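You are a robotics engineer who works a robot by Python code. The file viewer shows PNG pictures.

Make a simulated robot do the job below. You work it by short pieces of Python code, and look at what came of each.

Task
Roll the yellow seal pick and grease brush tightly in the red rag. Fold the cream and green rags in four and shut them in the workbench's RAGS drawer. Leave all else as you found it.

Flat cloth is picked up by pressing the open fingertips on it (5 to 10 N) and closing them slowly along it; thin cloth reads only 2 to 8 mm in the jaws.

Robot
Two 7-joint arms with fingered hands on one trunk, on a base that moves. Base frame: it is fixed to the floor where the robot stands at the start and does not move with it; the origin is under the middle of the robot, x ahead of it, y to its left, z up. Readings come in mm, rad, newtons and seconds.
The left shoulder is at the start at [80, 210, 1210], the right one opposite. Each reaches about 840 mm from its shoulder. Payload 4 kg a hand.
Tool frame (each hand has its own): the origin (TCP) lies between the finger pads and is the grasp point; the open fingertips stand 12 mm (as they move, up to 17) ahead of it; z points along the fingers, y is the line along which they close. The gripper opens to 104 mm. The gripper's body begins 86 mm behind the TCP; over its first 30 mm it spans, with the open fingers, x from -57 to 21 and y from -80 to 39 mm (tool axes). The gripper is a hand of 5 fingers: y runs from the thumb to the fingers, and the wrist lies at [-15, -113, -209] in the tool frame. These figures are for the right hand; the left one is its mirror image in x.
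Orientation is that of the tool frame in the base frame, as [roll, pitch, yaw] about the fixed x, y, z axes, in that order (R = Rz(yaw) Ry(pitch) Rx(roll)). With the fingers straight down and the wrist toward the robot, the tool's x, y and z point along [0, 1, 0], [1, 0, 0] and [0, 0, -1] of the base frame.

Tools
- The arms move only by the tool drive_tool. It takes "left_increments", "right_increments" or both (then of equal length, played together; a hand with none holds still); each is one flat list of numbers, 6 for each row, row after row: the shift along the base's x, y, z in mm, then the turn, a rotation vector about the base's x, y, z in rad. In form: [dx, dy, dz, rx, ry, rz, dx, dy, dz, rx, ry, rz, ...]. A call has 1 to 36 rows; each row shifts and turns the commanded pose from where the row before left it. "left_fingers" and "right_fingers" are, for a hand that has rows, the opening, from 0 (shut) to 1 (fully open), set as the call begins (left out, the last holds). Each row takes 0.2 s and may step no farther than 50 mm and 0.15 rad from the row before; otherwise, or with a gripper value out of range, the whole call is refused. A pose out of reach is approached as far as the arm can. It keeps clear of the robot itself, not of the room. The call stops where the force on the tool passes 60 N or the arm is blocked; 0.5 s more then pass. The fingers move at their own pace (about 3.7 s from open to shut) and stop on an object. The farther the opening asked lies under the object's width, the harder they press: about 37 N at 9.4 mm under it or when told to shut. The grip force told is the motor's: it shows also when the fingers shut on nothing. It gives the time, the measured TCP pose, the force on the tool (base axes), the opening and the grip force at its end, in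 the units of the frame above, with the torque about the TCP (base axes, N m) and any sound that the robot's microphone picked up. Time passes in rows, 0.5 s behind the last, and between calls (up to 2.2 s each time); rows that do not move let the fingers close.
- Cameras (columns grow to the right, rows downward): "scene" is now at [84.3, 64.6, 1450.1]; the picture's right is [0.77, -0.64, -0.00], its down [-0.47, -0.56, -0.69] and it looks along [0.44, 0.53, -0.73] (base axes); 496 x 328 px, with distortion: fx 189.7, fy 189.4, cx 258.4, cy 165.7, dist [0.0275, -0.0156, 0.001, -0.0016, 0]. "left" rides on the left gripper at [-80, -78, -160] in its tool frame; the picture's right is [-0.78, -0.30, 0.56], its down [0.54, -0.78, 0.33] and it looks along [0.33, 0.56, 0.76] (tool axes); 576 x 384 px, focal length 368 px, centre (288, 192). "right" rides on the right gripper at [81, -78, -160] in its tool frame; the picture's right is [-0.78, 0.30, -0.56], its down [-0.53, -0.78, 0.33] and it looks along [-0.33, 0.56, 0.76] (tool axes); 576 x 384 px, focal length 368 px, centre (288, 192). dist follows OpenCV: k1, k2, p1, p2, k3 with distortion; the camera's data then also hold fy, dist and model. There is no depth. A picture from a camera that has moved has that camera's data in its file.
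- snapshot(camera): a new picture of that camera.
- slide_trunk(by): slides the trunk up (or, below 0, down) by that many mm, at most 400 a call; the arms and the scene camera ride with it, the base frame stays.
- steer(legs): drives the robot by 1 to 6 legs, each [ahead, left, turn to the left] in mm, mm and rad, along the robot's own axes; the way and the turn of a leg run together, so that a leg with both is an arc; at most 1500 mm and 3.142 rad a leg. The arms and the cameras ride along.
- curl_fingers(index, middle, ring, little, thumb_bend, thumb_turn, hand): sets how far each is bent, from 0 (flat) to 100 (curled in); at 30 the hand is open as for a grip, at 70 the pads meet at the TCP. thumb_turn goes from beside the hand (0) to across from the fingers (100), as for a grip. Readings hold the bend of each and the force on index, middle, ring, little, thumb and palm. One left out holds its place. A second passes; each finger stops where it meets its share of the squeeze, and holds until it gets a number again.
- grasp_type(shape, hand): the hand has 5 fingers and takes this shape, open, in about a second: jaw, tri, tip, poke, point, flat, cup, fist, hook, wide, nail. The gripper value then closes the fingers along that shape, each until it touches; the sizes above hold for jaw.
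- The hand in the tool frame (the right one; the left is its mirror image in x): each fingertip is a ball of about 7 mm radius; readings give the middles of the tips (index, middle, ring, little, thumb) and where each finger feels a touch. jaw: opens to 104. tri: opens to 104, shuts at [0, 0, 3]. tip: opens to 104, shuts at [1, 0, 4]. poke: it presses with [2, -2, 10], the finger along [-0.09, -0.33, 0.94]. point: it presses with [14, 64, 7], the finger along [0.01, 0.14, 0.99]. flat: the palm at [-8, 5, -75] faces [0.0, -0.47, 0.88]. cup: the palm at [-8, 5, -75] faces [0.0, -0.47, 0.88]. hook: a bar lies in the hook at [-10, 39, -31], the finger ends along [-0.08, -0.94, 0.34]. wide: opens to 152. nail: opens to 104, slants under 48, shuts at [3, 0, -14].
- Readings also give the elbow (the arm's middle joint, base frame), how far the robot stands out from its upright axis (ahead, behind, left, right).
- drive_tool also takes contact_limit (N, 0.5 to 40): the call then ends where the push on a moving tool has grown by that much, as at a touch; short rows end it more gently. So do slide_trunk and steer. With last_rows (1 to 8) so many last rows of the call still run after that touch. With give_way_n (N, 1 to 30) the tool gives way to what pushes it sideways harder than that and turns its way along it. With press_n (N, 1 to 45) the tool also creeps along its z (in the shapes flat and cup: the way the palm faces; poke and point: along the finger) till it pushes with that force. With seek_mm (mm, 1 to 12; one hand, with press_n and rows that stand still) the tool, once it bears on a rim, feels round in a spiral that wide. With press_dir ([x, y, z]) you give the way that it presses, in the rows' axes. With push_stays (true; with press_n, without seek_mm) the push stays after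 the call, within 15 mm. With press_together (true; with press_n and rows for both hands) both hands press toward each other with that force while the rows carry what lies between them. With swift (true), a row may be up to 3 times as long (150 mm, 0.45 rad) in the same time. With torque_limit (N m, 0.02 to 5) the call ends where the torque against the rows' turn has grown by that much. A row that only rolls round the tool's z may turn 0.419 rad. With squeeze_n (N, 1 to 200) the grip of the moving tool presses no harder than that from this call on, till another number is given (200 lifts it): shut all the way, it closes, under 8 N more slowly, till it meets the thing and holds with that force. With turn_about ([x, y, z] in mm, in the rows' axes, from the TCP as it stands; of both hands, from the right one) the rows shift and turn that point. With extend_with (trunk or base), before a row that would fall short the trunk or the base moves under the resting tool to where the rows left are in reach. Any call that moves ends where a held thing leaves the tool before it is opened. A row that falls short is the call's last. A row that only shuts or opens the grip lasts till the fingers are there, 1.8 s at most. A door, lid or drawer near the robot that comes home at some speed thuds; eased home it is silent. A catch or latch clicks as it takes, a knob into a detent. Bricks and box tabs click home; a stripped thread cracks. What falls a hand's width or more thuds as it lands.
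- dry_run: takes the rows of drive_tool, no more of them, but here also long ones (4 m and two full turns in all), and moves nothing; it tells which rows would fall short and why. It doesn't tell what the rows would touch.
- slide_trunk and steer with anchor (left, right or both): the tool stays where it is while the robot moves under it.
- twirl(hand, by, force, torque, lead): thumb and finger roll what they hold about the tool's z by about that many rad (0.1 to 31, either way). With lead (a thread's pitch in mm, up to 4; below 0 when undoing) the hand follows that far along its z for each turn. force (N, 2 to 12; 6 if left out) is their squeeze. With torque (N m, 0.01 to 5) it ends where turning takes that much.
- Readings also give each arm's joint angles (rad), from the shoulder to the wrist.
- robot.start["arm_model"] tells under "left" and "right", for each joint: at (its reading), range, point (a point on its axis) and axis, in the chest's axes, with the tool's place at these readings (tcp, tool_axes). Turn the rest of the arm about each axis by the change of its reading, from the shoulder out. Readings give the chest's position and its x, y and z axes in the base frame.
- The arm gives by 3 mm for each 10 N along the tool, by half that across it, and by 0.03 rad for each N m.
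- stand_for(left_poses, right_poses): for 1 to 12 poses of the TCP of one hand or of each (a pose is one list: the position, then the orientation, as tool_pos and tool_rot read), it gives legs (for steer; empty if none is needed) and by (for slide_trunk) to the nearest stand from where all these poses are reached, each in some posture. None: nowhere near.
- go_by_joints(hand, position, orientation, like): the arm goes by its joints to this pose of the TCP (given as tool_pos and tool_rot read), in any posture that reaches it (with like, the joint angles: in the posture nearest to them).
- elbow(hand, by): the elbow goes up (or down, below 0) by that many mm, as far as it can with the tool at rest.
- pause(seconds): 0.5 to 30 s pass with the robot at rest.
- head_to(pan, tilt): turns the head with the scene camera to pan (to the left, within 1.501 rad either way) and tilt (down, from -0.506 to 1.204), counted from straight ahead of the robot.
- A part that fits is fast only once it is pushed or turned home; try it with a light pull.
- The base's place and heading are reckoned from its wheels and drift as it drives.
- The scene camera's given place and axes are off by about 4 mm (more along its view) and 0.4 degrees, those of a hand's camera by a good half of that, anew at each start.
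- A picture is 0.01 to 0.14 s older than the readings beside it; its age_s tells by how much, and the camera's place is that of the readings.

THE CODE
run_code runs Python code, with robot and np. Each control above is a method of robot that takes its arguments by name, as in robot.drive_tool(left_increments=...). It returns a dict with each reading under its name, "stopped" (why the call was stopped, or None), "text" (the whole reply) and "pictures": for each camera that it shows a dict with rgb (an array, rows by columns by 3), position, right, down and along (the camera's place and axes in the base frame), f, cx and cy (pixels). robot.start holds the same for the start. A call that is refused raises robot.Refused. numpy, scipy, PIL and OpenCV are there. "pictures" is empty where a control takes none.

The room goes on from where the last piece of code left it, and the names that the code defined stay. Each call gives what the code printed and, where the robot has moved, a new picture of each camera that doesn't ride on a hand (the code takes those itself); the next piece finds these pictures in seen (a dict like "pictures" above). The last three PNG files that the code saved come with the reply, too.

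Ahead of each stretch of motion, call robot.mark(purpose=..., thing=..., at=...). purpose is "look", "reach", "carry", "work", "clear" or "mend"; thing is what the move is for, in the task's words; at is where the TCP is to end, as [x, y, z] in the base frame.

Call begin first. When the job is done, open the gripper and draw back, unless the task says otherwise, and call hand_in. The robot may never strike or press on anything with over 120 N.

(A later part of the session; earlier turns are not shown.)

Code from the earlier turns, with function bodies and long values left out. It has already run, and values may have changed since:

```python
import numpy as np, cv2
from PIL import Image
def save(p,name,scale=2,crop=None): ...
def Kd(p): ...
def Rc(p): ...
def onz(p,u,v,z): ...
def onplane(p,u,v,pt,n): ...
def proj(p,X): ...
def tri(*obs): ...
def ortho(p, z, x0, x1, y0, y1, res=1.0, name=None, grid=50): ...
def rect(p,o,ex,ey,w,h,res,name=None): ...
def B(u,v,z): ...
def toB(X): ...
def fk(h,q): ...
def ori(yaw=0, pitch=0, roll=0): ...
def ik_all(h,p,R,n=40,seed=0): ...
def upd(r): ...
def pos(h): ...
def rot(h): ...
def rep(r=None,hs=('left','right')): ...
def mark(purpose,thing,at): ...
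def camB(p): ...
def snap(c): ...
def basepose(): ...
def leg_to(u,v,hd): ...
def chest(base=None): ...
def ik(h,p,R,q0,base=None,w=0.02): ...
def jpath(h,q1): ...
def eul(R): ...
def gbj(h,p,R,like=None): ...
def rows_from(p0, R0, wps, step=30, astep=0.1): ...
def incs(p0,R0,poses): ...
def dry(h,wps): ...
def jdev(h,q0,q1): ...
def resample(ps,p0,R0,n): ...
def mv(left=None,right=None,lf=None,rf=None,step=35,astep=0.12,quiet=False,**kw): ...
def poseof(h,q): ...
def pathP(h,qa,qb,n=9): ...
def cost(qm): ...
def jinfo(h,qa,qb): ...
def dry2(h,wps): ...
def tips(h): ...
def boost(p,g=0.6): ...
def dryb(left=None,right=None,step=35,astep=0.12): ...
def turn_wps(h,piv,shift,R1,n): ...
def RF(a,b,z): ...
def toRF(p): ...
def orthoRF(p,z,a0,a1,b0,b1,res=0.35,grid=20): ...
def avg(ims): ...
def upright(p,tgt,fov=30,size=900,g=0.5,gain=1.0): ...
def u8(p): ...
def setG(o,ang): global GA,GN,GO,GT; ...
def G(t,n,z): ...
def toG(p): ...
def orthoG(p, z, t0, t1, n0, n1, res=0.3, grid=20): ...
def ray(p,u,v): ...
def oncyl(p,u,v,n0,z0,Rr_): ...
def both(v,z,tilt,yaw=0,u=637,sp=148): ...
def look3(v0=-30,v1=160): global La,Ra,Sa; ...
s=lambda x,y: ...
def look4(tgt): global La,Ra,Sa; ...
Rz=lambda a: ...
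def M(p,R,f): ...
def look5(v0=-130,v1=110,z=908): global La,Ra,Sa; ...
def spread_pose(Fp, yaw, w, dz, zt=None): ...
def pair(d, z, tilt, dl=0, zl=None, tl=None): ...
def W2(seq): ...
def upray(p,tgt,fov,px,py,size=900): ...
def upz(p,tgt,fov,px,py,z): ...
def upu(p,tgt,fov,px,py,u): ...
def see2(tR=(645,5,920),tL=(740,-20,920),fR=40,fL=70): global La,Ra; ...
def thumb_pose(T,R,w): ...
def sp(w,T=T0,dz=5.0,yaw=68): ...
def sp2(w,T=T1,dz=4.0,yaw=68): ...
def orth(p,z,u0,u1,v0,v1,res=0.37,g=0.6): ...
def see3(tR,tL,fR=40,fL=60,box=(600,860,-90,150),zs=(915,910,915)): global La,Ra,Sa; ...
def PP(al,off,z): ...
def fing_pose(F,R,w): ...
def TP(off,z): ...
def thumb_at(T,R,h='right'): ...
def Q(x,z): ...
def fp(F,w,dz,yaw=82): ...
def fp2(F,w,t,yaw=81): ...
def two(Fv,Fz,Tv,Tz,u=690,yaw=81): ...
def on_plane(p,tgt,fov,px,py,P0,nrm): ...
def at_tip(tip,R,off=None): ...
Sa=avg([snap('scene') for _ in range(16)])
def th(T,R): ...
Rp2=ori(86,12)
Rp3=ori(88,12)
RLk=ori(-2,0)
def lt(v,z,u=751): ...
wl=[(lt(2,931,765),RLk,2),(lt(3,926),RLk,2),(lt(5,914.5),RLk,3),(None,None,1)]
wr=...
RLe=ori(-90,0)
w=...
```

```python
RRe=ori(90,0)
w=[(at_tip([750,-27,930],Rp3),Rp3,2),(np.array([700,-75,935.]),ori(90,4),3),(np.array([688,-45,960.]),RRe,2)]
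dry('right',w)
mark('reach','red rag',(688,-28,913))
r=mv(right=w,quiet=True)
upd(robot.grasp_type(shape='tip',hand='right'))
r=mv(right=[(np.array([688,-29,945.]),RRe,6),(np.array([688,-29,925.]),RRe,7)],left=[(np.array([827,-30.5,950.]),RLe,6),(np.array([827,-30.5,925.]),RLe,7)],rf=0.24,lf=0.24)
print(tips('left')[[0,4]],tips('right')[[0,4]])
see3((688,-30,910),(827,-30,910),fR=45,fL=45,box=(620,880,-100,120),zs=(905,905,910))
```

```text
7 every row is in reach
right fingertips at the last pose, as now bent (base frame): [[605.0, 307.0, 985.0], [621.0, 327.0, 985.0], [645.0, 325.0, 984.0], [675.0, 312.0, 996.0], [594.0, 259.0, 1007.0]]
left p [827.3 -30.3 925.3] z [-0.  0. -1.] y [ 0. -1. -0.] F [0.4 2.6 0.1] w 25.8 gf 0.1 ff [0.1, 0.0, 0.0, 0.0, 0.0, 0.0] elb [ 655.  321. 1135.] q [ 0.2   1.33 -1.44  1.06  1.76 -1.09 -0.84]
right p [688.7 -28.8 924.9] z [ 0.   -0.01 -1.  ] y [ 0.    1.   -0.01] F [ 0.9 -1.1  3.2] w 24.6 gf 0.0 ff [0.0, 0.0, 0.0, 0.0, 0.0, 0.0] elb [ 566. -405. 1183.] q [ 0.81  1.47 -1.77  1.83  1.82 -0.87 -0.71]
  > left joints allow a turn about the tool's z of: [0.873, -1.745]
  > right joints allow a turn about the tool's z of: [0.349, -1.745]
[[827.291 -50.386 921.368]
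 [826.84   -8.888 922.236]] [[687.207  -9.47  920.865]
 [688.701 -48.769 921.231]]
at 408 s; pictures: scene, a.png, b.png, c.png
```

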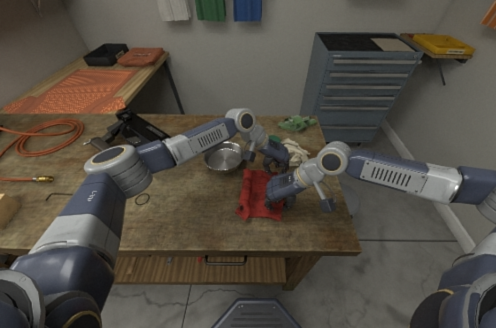

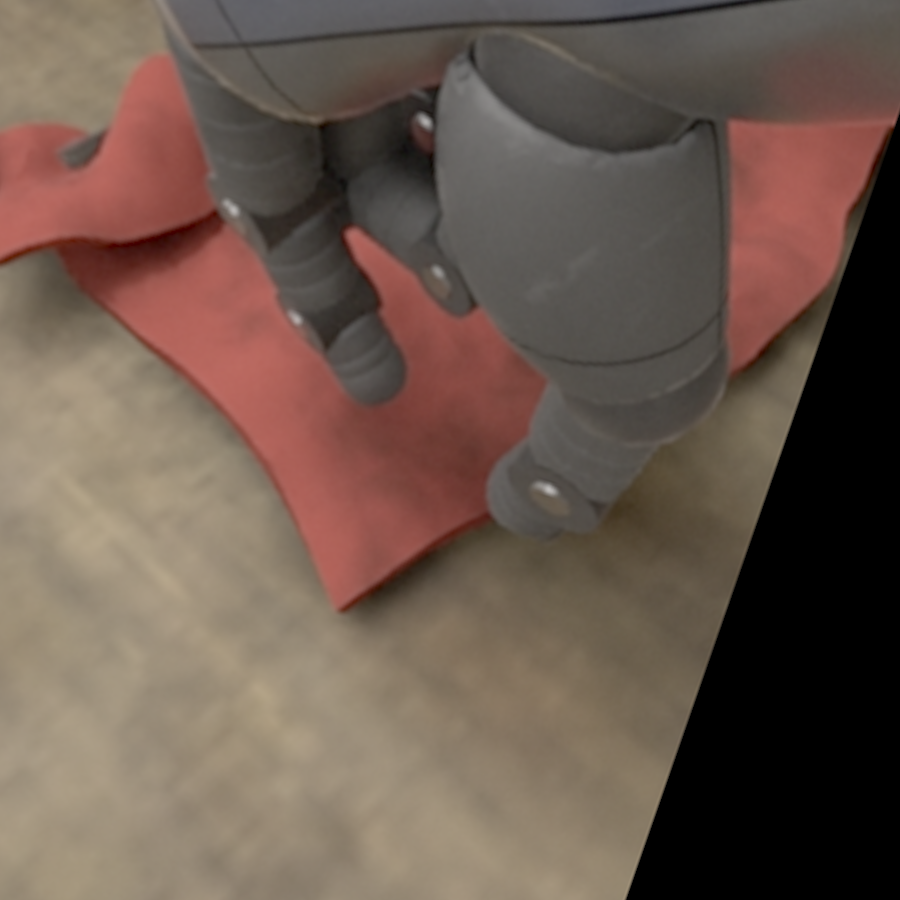

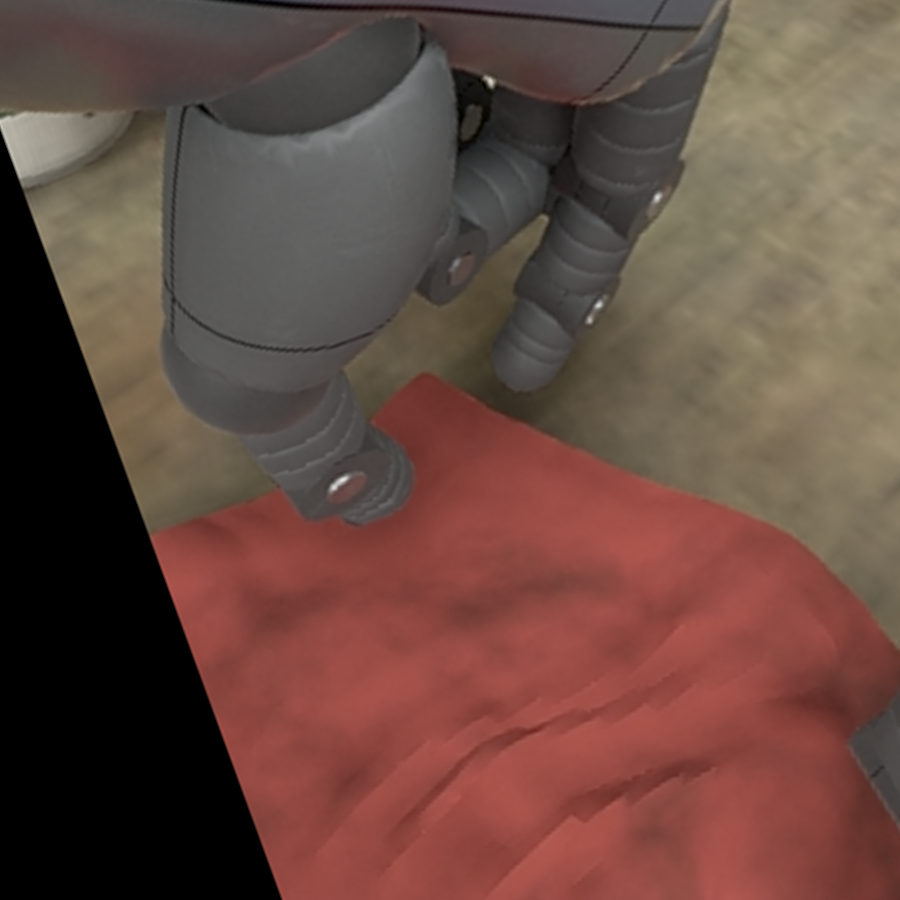

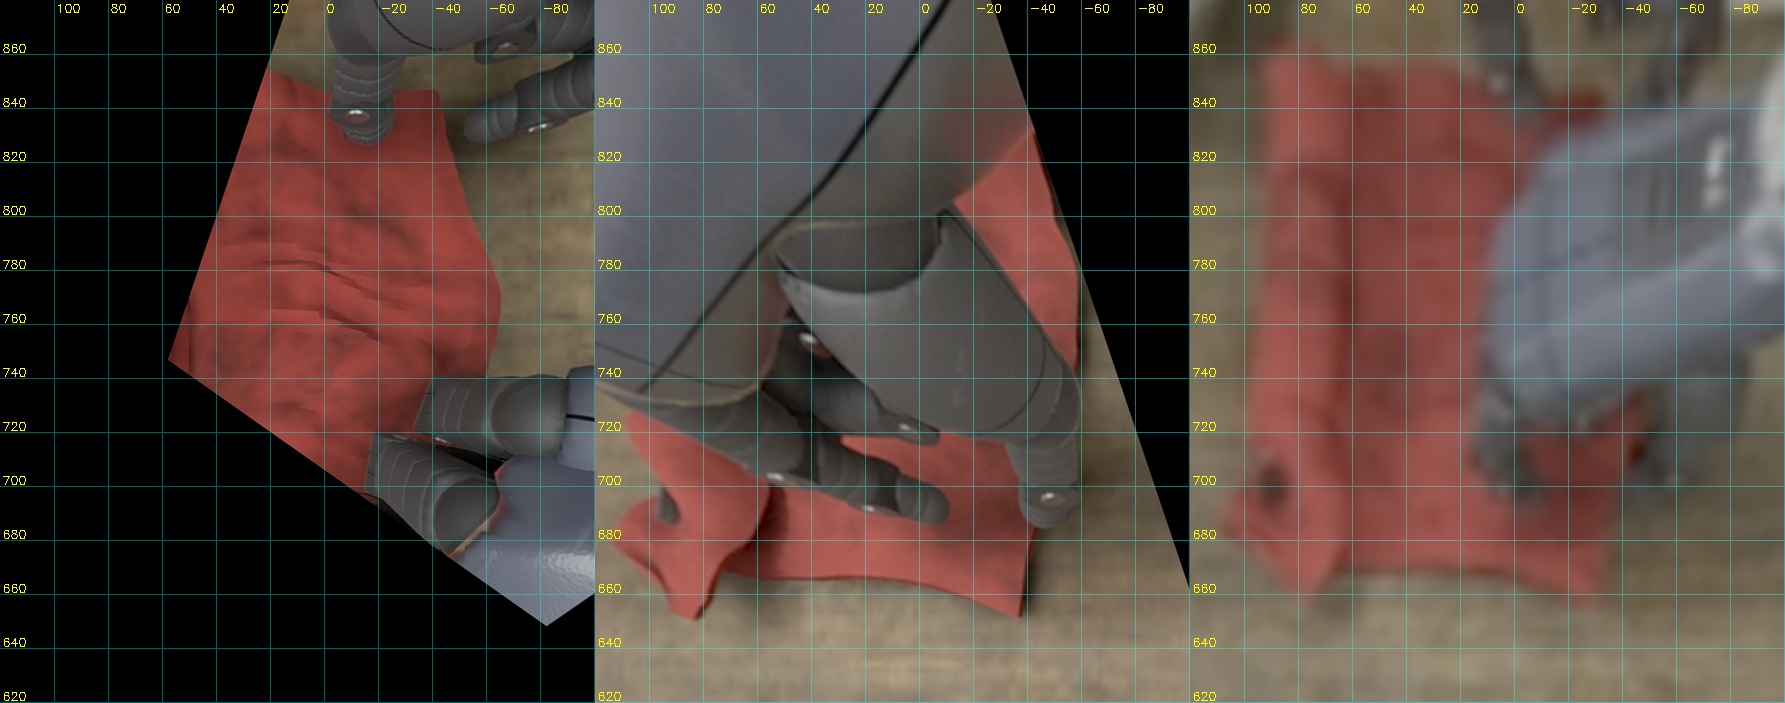

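```python
mark('reach','red rag',(688,-29.5,913))
r=mv(right=[(np.array([688,-29.5,913.5]),RRe,3)],left=[(np.array([827,-31,913.5]),RLe,3)],contact_limit=9)
mark('work','red rag',(688,-29.5,913))
r=mv(right=[(None,None,8)],left=[(None,None,8)],lf=0,rf=0,press_n=5,squeeze_n=12)
print(tips('left')[[0,4]],tips('right')[[0,4]])
see3((688,-30,910),(827,-30,910),fR=45,fL=45,box=(620,880,-100,120),zs=(905,905,910))
```

```text
left p [826.7 -31.5 914.2] z [ 0.01 -0.01 -1.  ] y [ 0.   -1.    0.01] F [-1.9  1.9  4.5] w 24.6 gf 0.0 ff [0.0, 0.0, 0.1, 0.0, 0.1, 0.1] elb [ 653.  322. 1132.] q [ 0.2   1.31 -1.47  1.05  1.77 -1.05 -0.86]
right p [687.3 -29.3 913.6] z [-0.    0.01 -1.  ] y [0.   1.   0.01] F [ 0.8 -0.4  4.7] w 23.2 gf 0.0 ff [0.0, 0.0, 0.0, 0.0, 0.0, 0.0] elb [ 563. -407. 1173.] q [ 0.82  1.43 -1.79  1.81  1.81 -0.86 -0.74]
  > left joints allow a turn about the tool's z of: [0.873, -1.745]
  > right joints allow a turn about the tool's z of: [0.349, -1.745]
left p [826.7 -31.5 914.6] z [ 0.01 -0.01 -1.  ] y [ 0.   -1.    0.01] F [-0.8  2.4  6. ] w 0.0 gf 12.5 ff [0.0, 0.0, 0.0, 0.0, 0.0, 0.0] elb [ 653.  322. 1131.] q [ 0.2   1.31 -1.47  1.05  1.77 -1.06 -0.86]
right p [687.1 -29.  914.3] z [-0.  0. -1.] y [0. 1. 0.] F [ 1.3 -0.7  5.3] w 0.0 gf 11.7 ff [0.1, 0.0, 0.0, 0.0, 0.1, 0.0] elb [ 564. -406. 1173.] q [ 0.82  1.43 -1.79  1.81  1.81 -0.87 -0.74]
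  > left joints allow a turn about the tool's z of: [0.873, -1.745]
  > right joints allow a turn about the tool's z of: [0.349, -1.745]
[[825.727 -38.792 909.243]
 [827.5   -22.482 910.345]] [[685.403 -22.636 909.03 ]
 [687.305 -39.039 909.963]]
at 413 s; pictures: scene, a.png, b.png, c.png
```

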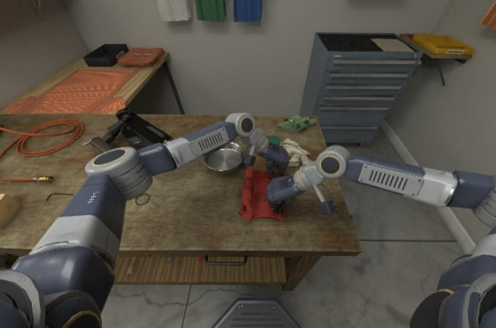

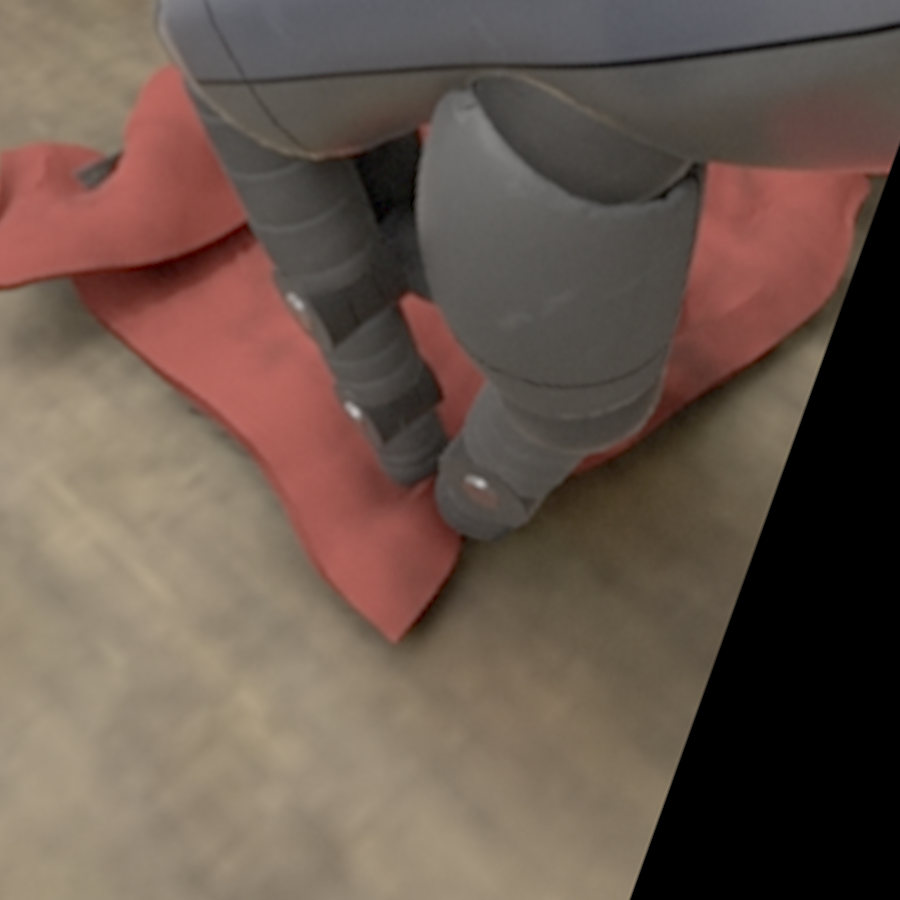

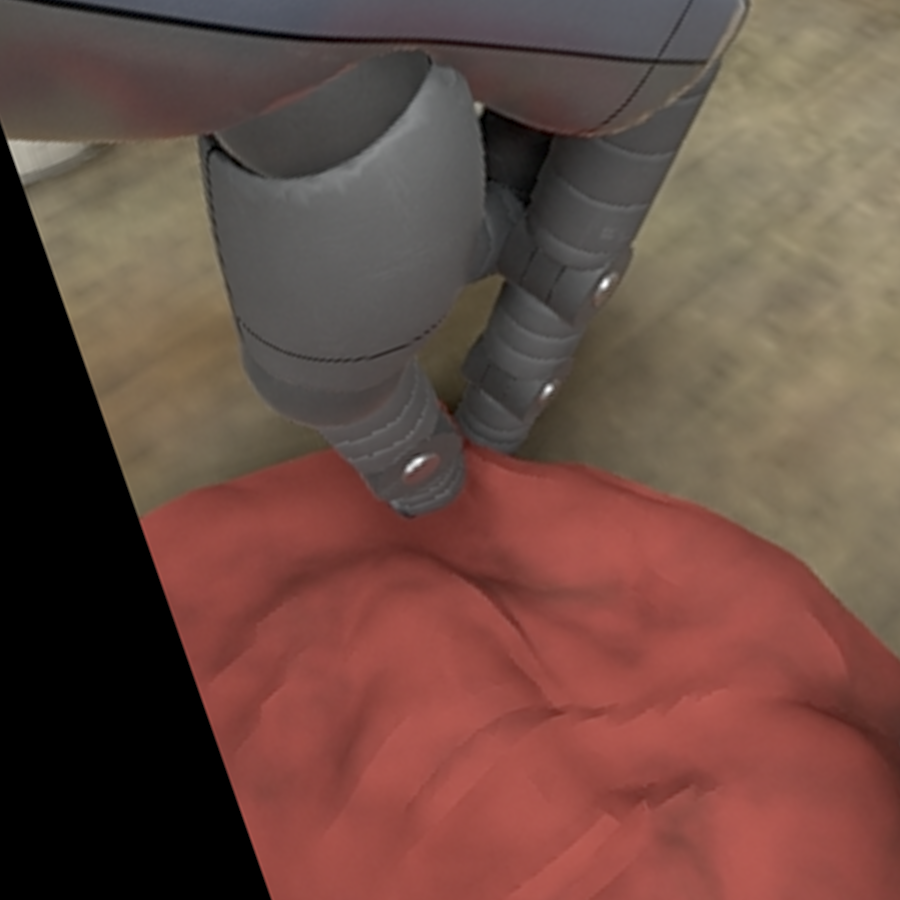

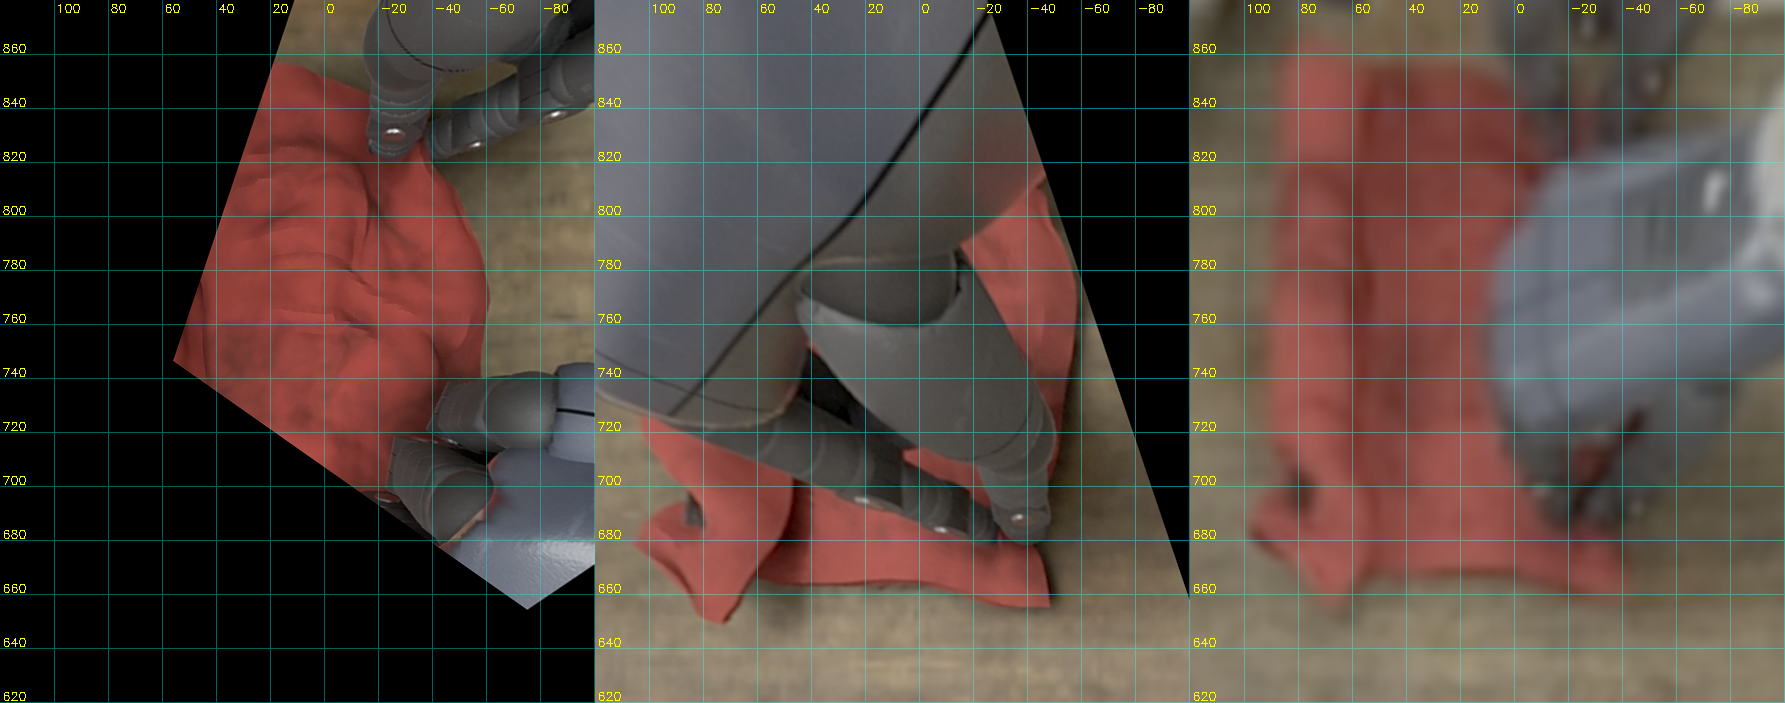

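```python
def two_(v,z,pr=0,pl=0,uR=688,uL=827,dv=-1.5): return (np.array([uL,v+dv,z]),ori(-90,pl)),(np.array([uR,v,z]),ori(90,pr))
pts=[(-27,928,2),(-12,952,2),(12,970,2),(42,977,3)]
wl=[two_(v,z)[0]+(n,) for v,z,n in pts]; wr=[two_(v,z)[1]+(n,) for v,z,n in pts]
dryb(left=wl,right=wr)
mark('work','red rag',wr[-1][0])
r=mv(left=wl,right=wr)
see3((700,45,935),(800,45,935),fR=55,fL=55,box=(620,880,-60,160),zs=(905,905,915))
```

```text
9 ['every row is in reach']
left p [827.1  41.  974.6] z [-0.  0. -1.] y [-0. -1. -0.] F [ 1.1 -0.1  1. ] w 0.0 gf 12.4 ff [0.0, 0.0, 0.0, 0.1, 0.0, 0.0] elb [ 639.  376. 1157.] q [ 0.39  1.4  -1.41  1.19  1.84 -1.21 -0.87]
right p [688.6  41.1 976.1] z [ 0.  0. -1.] y [0. 1. 0.] F [ 0.9 -1.1  0. ] w 0.0 gf 11.6 ff [0.0, 0.1, 0.0, 0.1, 0.0, 0.0] elb [ 612. -360. 1214.] q [ 0.59  1.58 -1.66  1.8   1.83 -0.88 -0.48]
  > left joints allow a turn about the tool's z of: [1.222, -1.745]
  > right joints allow a turn about the tool's z of: [2.967, -1.745]
at 416 s; pictures: scene, a.png, b.png, c.png
```

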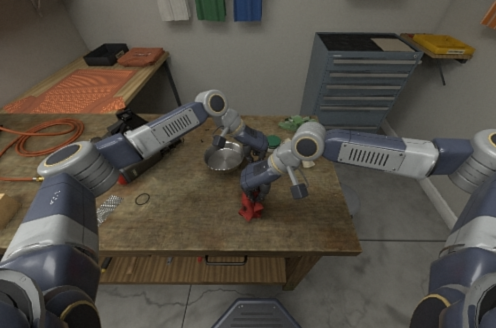

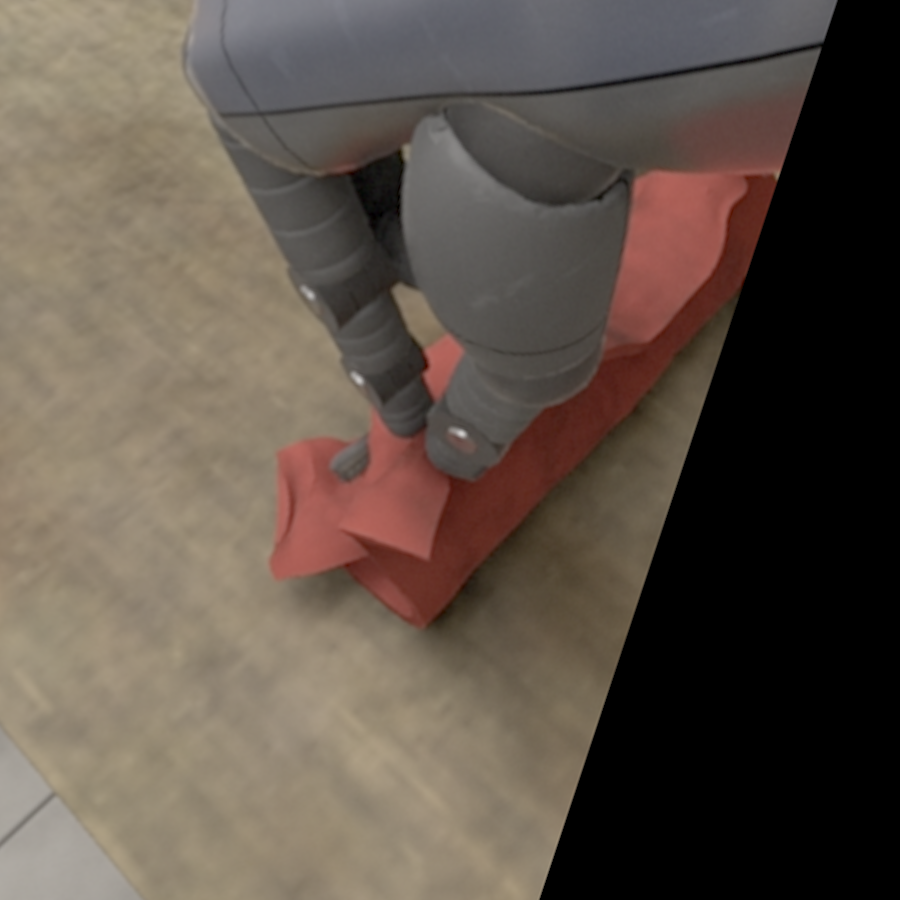

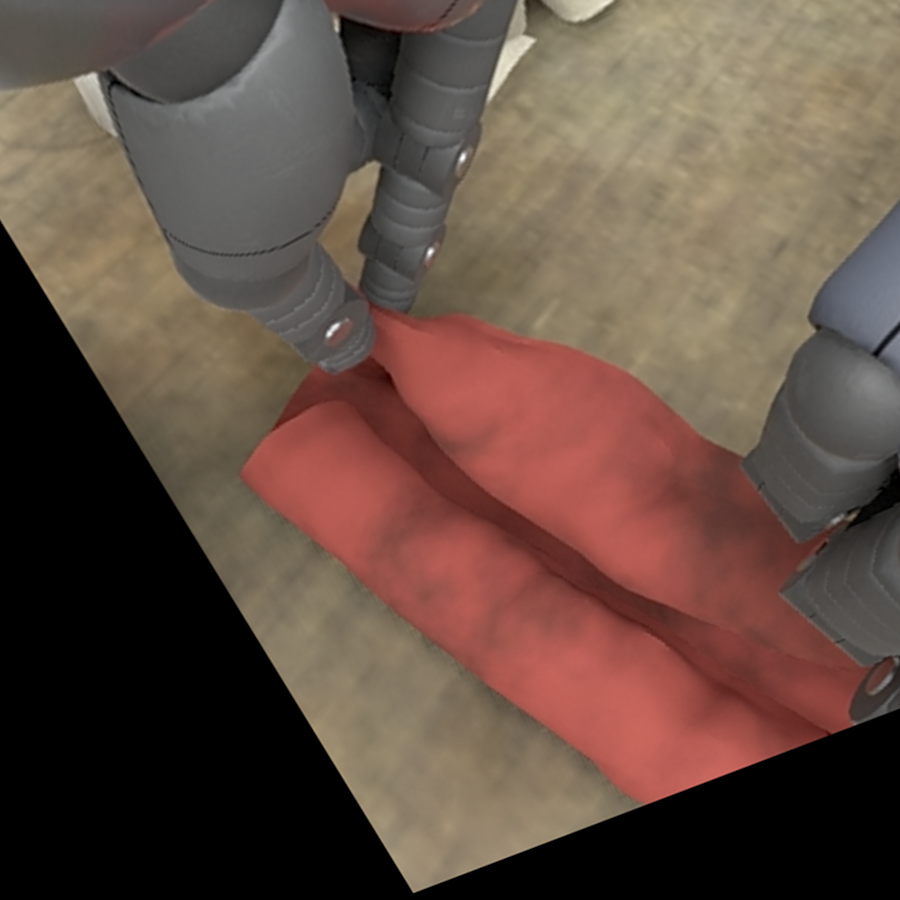

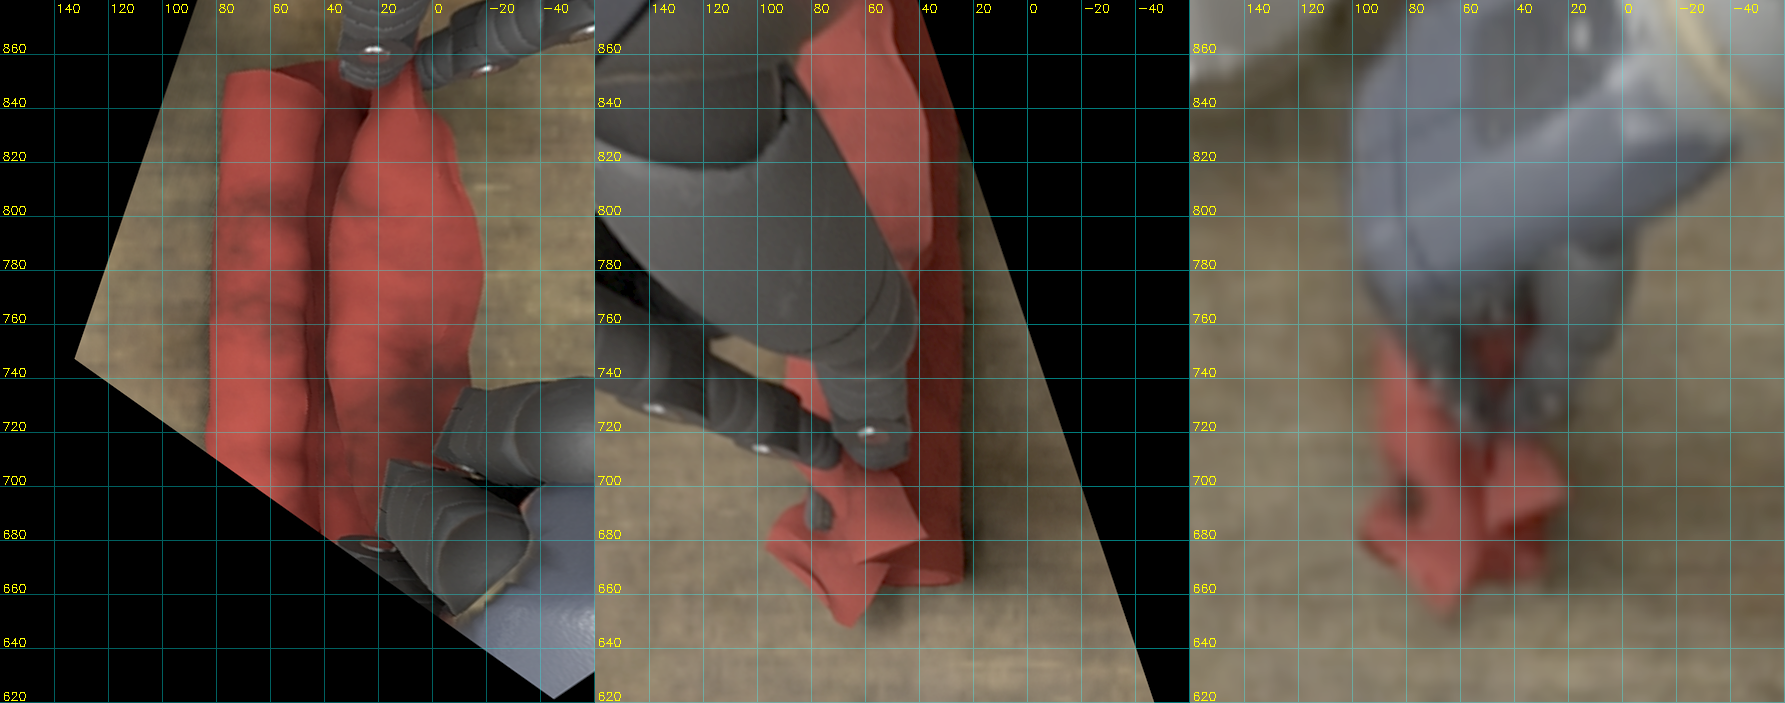

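```python
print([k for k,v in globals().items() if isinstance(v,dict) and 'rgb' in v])
Image.fromarray(orth(Sa,940,780,1020,40,280,res=0.3,g=0.7)).save('a.png')
```

```text
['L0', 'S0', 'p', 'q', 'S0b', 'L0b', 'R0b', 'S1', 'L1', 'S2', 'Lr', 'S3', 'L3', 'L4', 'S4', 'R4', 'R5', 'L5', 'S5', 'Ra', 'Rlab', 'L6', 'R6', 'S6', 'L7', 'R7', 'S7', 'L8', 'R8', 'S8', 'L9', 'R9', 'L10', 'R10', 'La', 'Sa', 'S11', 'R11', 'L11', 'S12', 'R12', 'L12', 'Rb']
at 416 s; pictures: a.png
```

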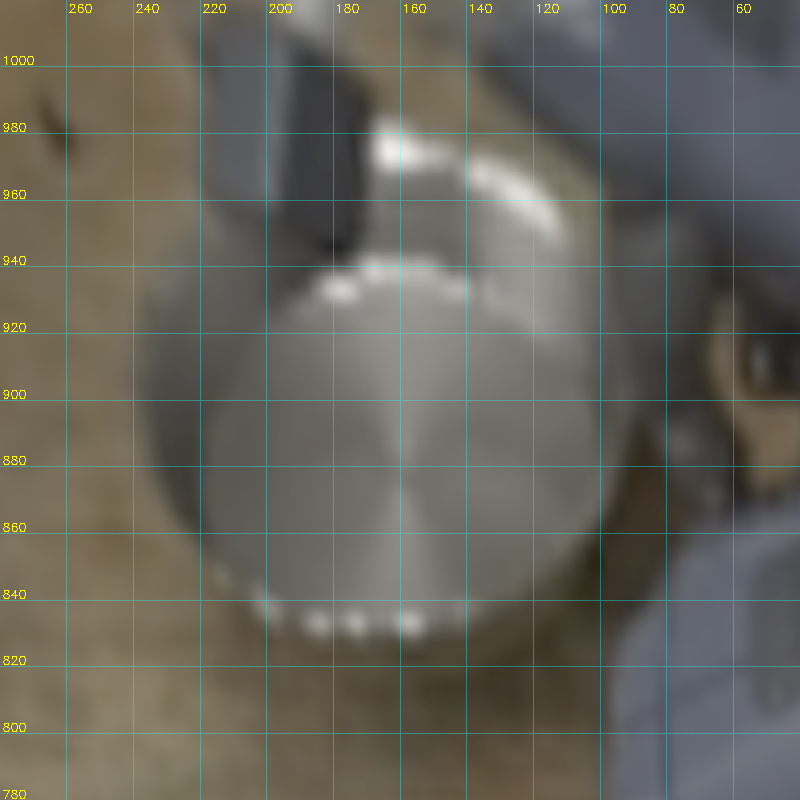

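```python
pts=[(66,977,4,-2,2),(86,967,8,-5,2),(98,952,11,-7,2),(102,940,12,-8,2)]
wl=[(np.array([828+du,v-1.5,z]),ori(-90,t),n) for v,z,t,du,n in pts]; wr=[(np.array([688+du,v+3*t/12,z]),ori(90,-t),n) for v,z,t,du,n in pts]
dryb(left=wl,right=wr)
mark('work','red rag',wr[-1][0])
r=mv(left=wl,right=wr)
see3((700,70,925),(780,70,925),fR=55,fL=55,box=(620,880,-40,180),zs=(915,915,915))
```

```text
8 ['every row is in reach']
left p [820.1 100.  939.9] z [ 0.   -0.2  -0.98] y [-0.   -0.98  0.2 ] F [-1.3  1.8  1.4] w 0.0 gf 12.4 ff [0.0, 0.0, 0.1, 0.0, 0.0, 0.0] elb [ 586.  425. 1098.] q [ 0.63  1.2  -1.36  1.23  1.91 -1.21 -1.15]
right p [679.6 105.5 939.8] z [-0.   -0.21 -0.98] y [ 0.    0.98 -0.21] F [ 0.6 -0.   1.7] w 0.0 gf 11.8 ff [0.1, 0.1, 0.0, 0.0, 0.0, 0.1] elb [ 663. -254. 1236.] q [ 0.2   1.64 -1.79  1.62  1.71 -0.92 -0.2 ]
  > left joints allow a turn about the tool's z of: [1.92, -1.745]
  > right joints allow a turn about the tool's z of: [3.142, -1.745]
at 419 s; pictures: scene, a.png, b.png, c.png
```

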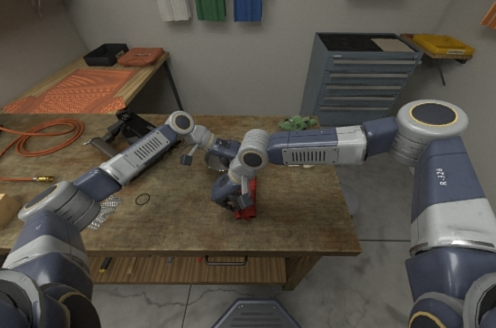

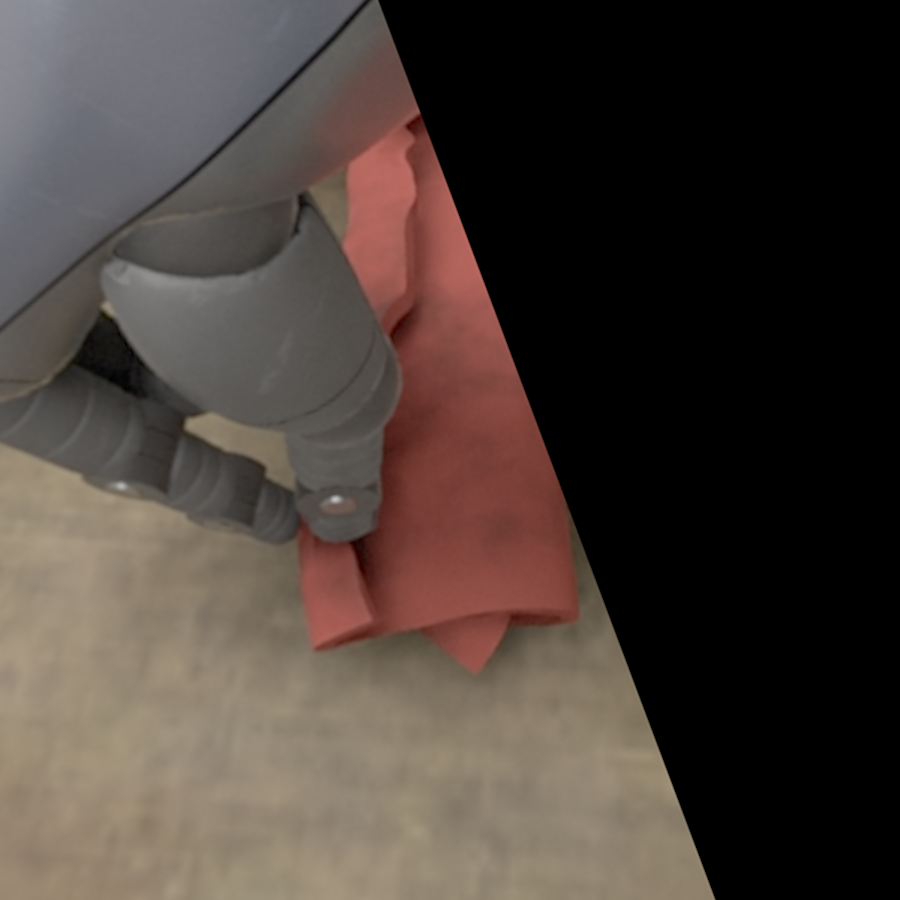

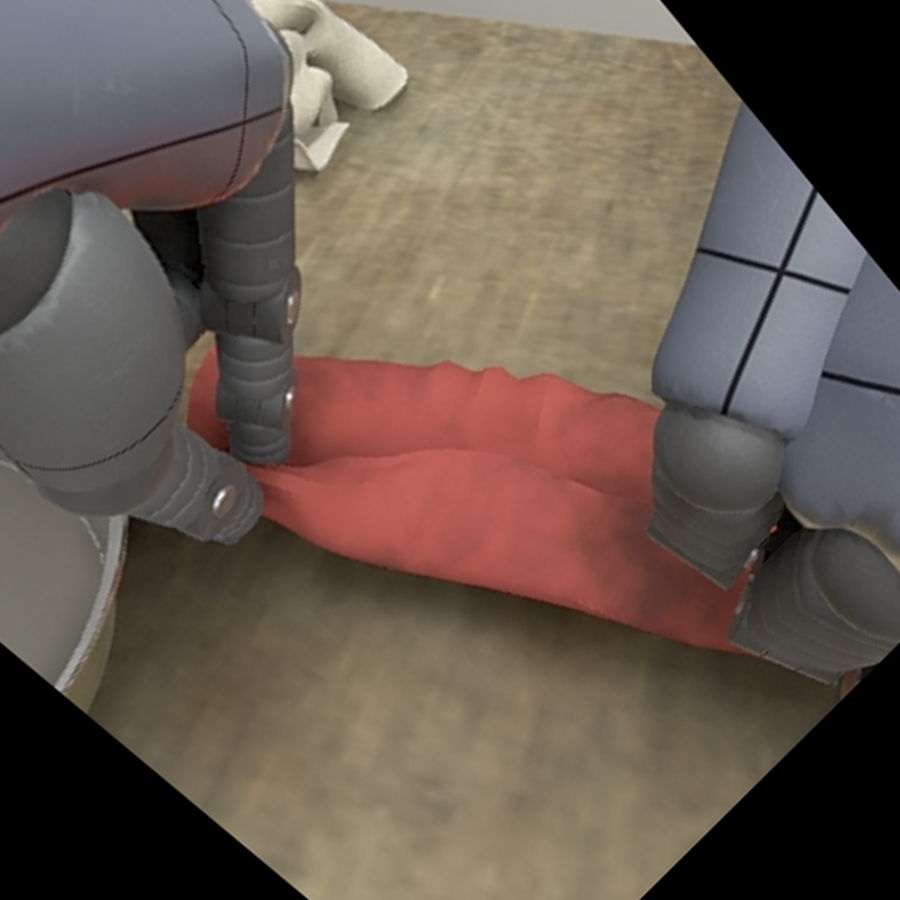

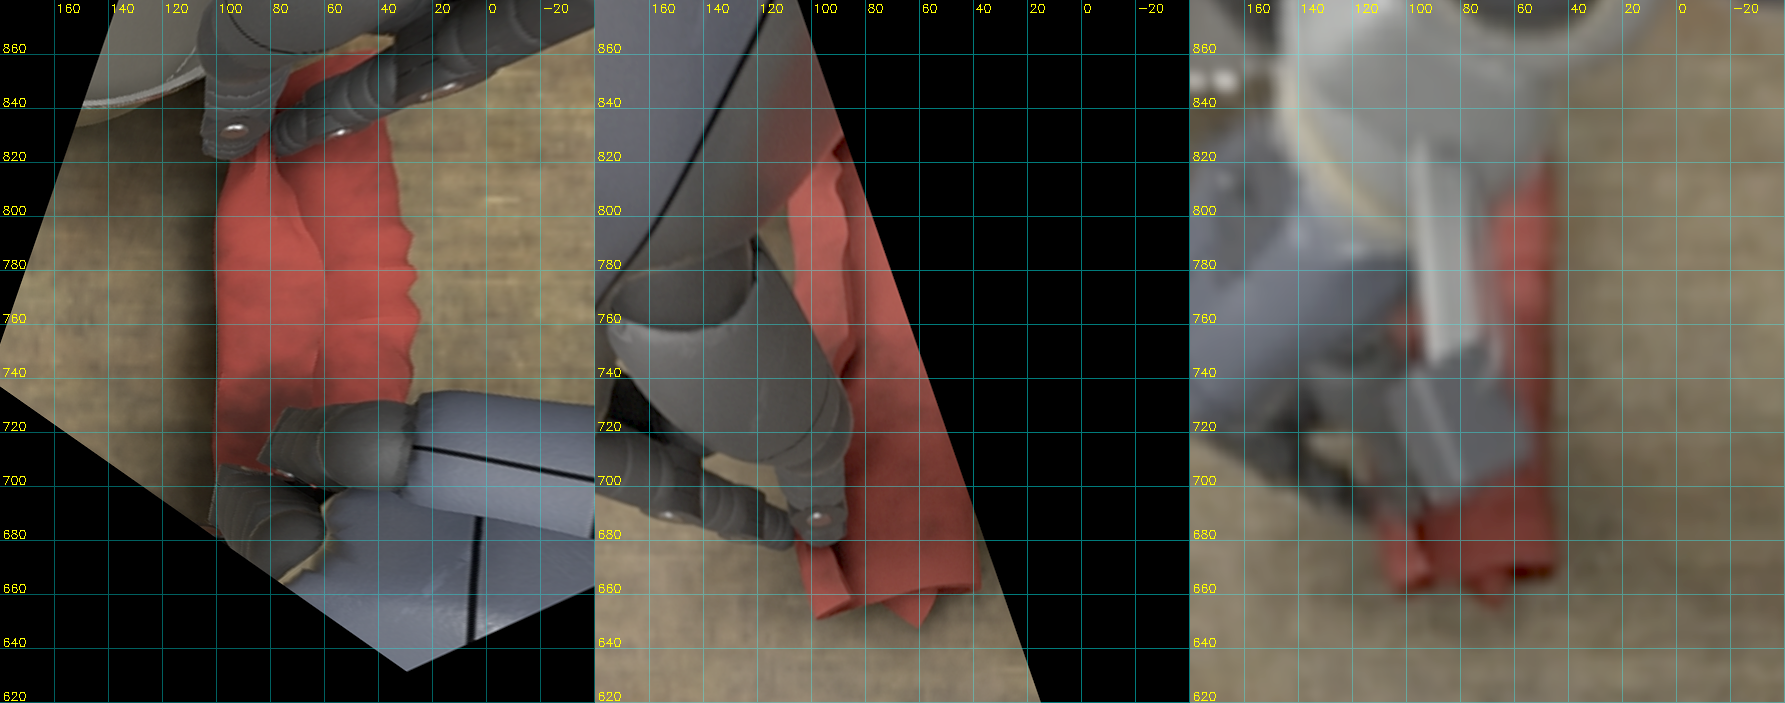

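```python
RLt=ori(-90,12);RRt=ori(90,-12)
wl=[(np.array([812,111,942.]),RLt,3),(np.array([801,136,944.]),RLt,4),(np.array([797,150,985.]),RLt,2)]
wr=[(np.array([678,117,941.]),RRt,3),(np.array([672,142,941.]),RRt,4),(np.array([660,150,985.]),RRt,2)]
dryb(left=wl,right=wr)
mark('clear','red rag',wr[-1][0])
r=mv(left=wl,right=wr,lf=0.2,rf=0.2)
see3((700,70,925),(760,70,925),fR=55,fL=60,box=(620,880,-40,180),zs=(915,915,915))
```

```text
9 ['every row is in reach']
left p [796.8 150.4 985.6] z [-0.   -0.21 -0.98] y [-0.   -0.98  0.21] F [-0.4  1.8  1.7] w 22.4 gf 0.0 ff [0.0, 0.0, 0.1, 0.1, 0.0, 0.0] elb [ 558.  461. 1111.] q [ 0.8   1.25 -1.32  1.36  1.96 -1.32 -1.12]
right p [659.7 150.2 985.6] z [ 0.   -0.21 -0.98] y [ 0.    0.98 -0.21] F [ 0.7 -0.2  0.3] w 23.6 gf 0.1 ff [0.1, 0.0, 0.0, 0.1, 0.0, 0.0] elb [ 668. -215. 1262.] q [ 0.07  1.73 -1.72  1.59  1.76 -0.99 -0.09]
  > left joints allow a turn about the tool's z of: [2.094, -1.745]
  > right joints allow a turn about the tool's z of: [0.698, -1.745]
at 422 s; pictures: scene, a.png, b.png, c.png
```

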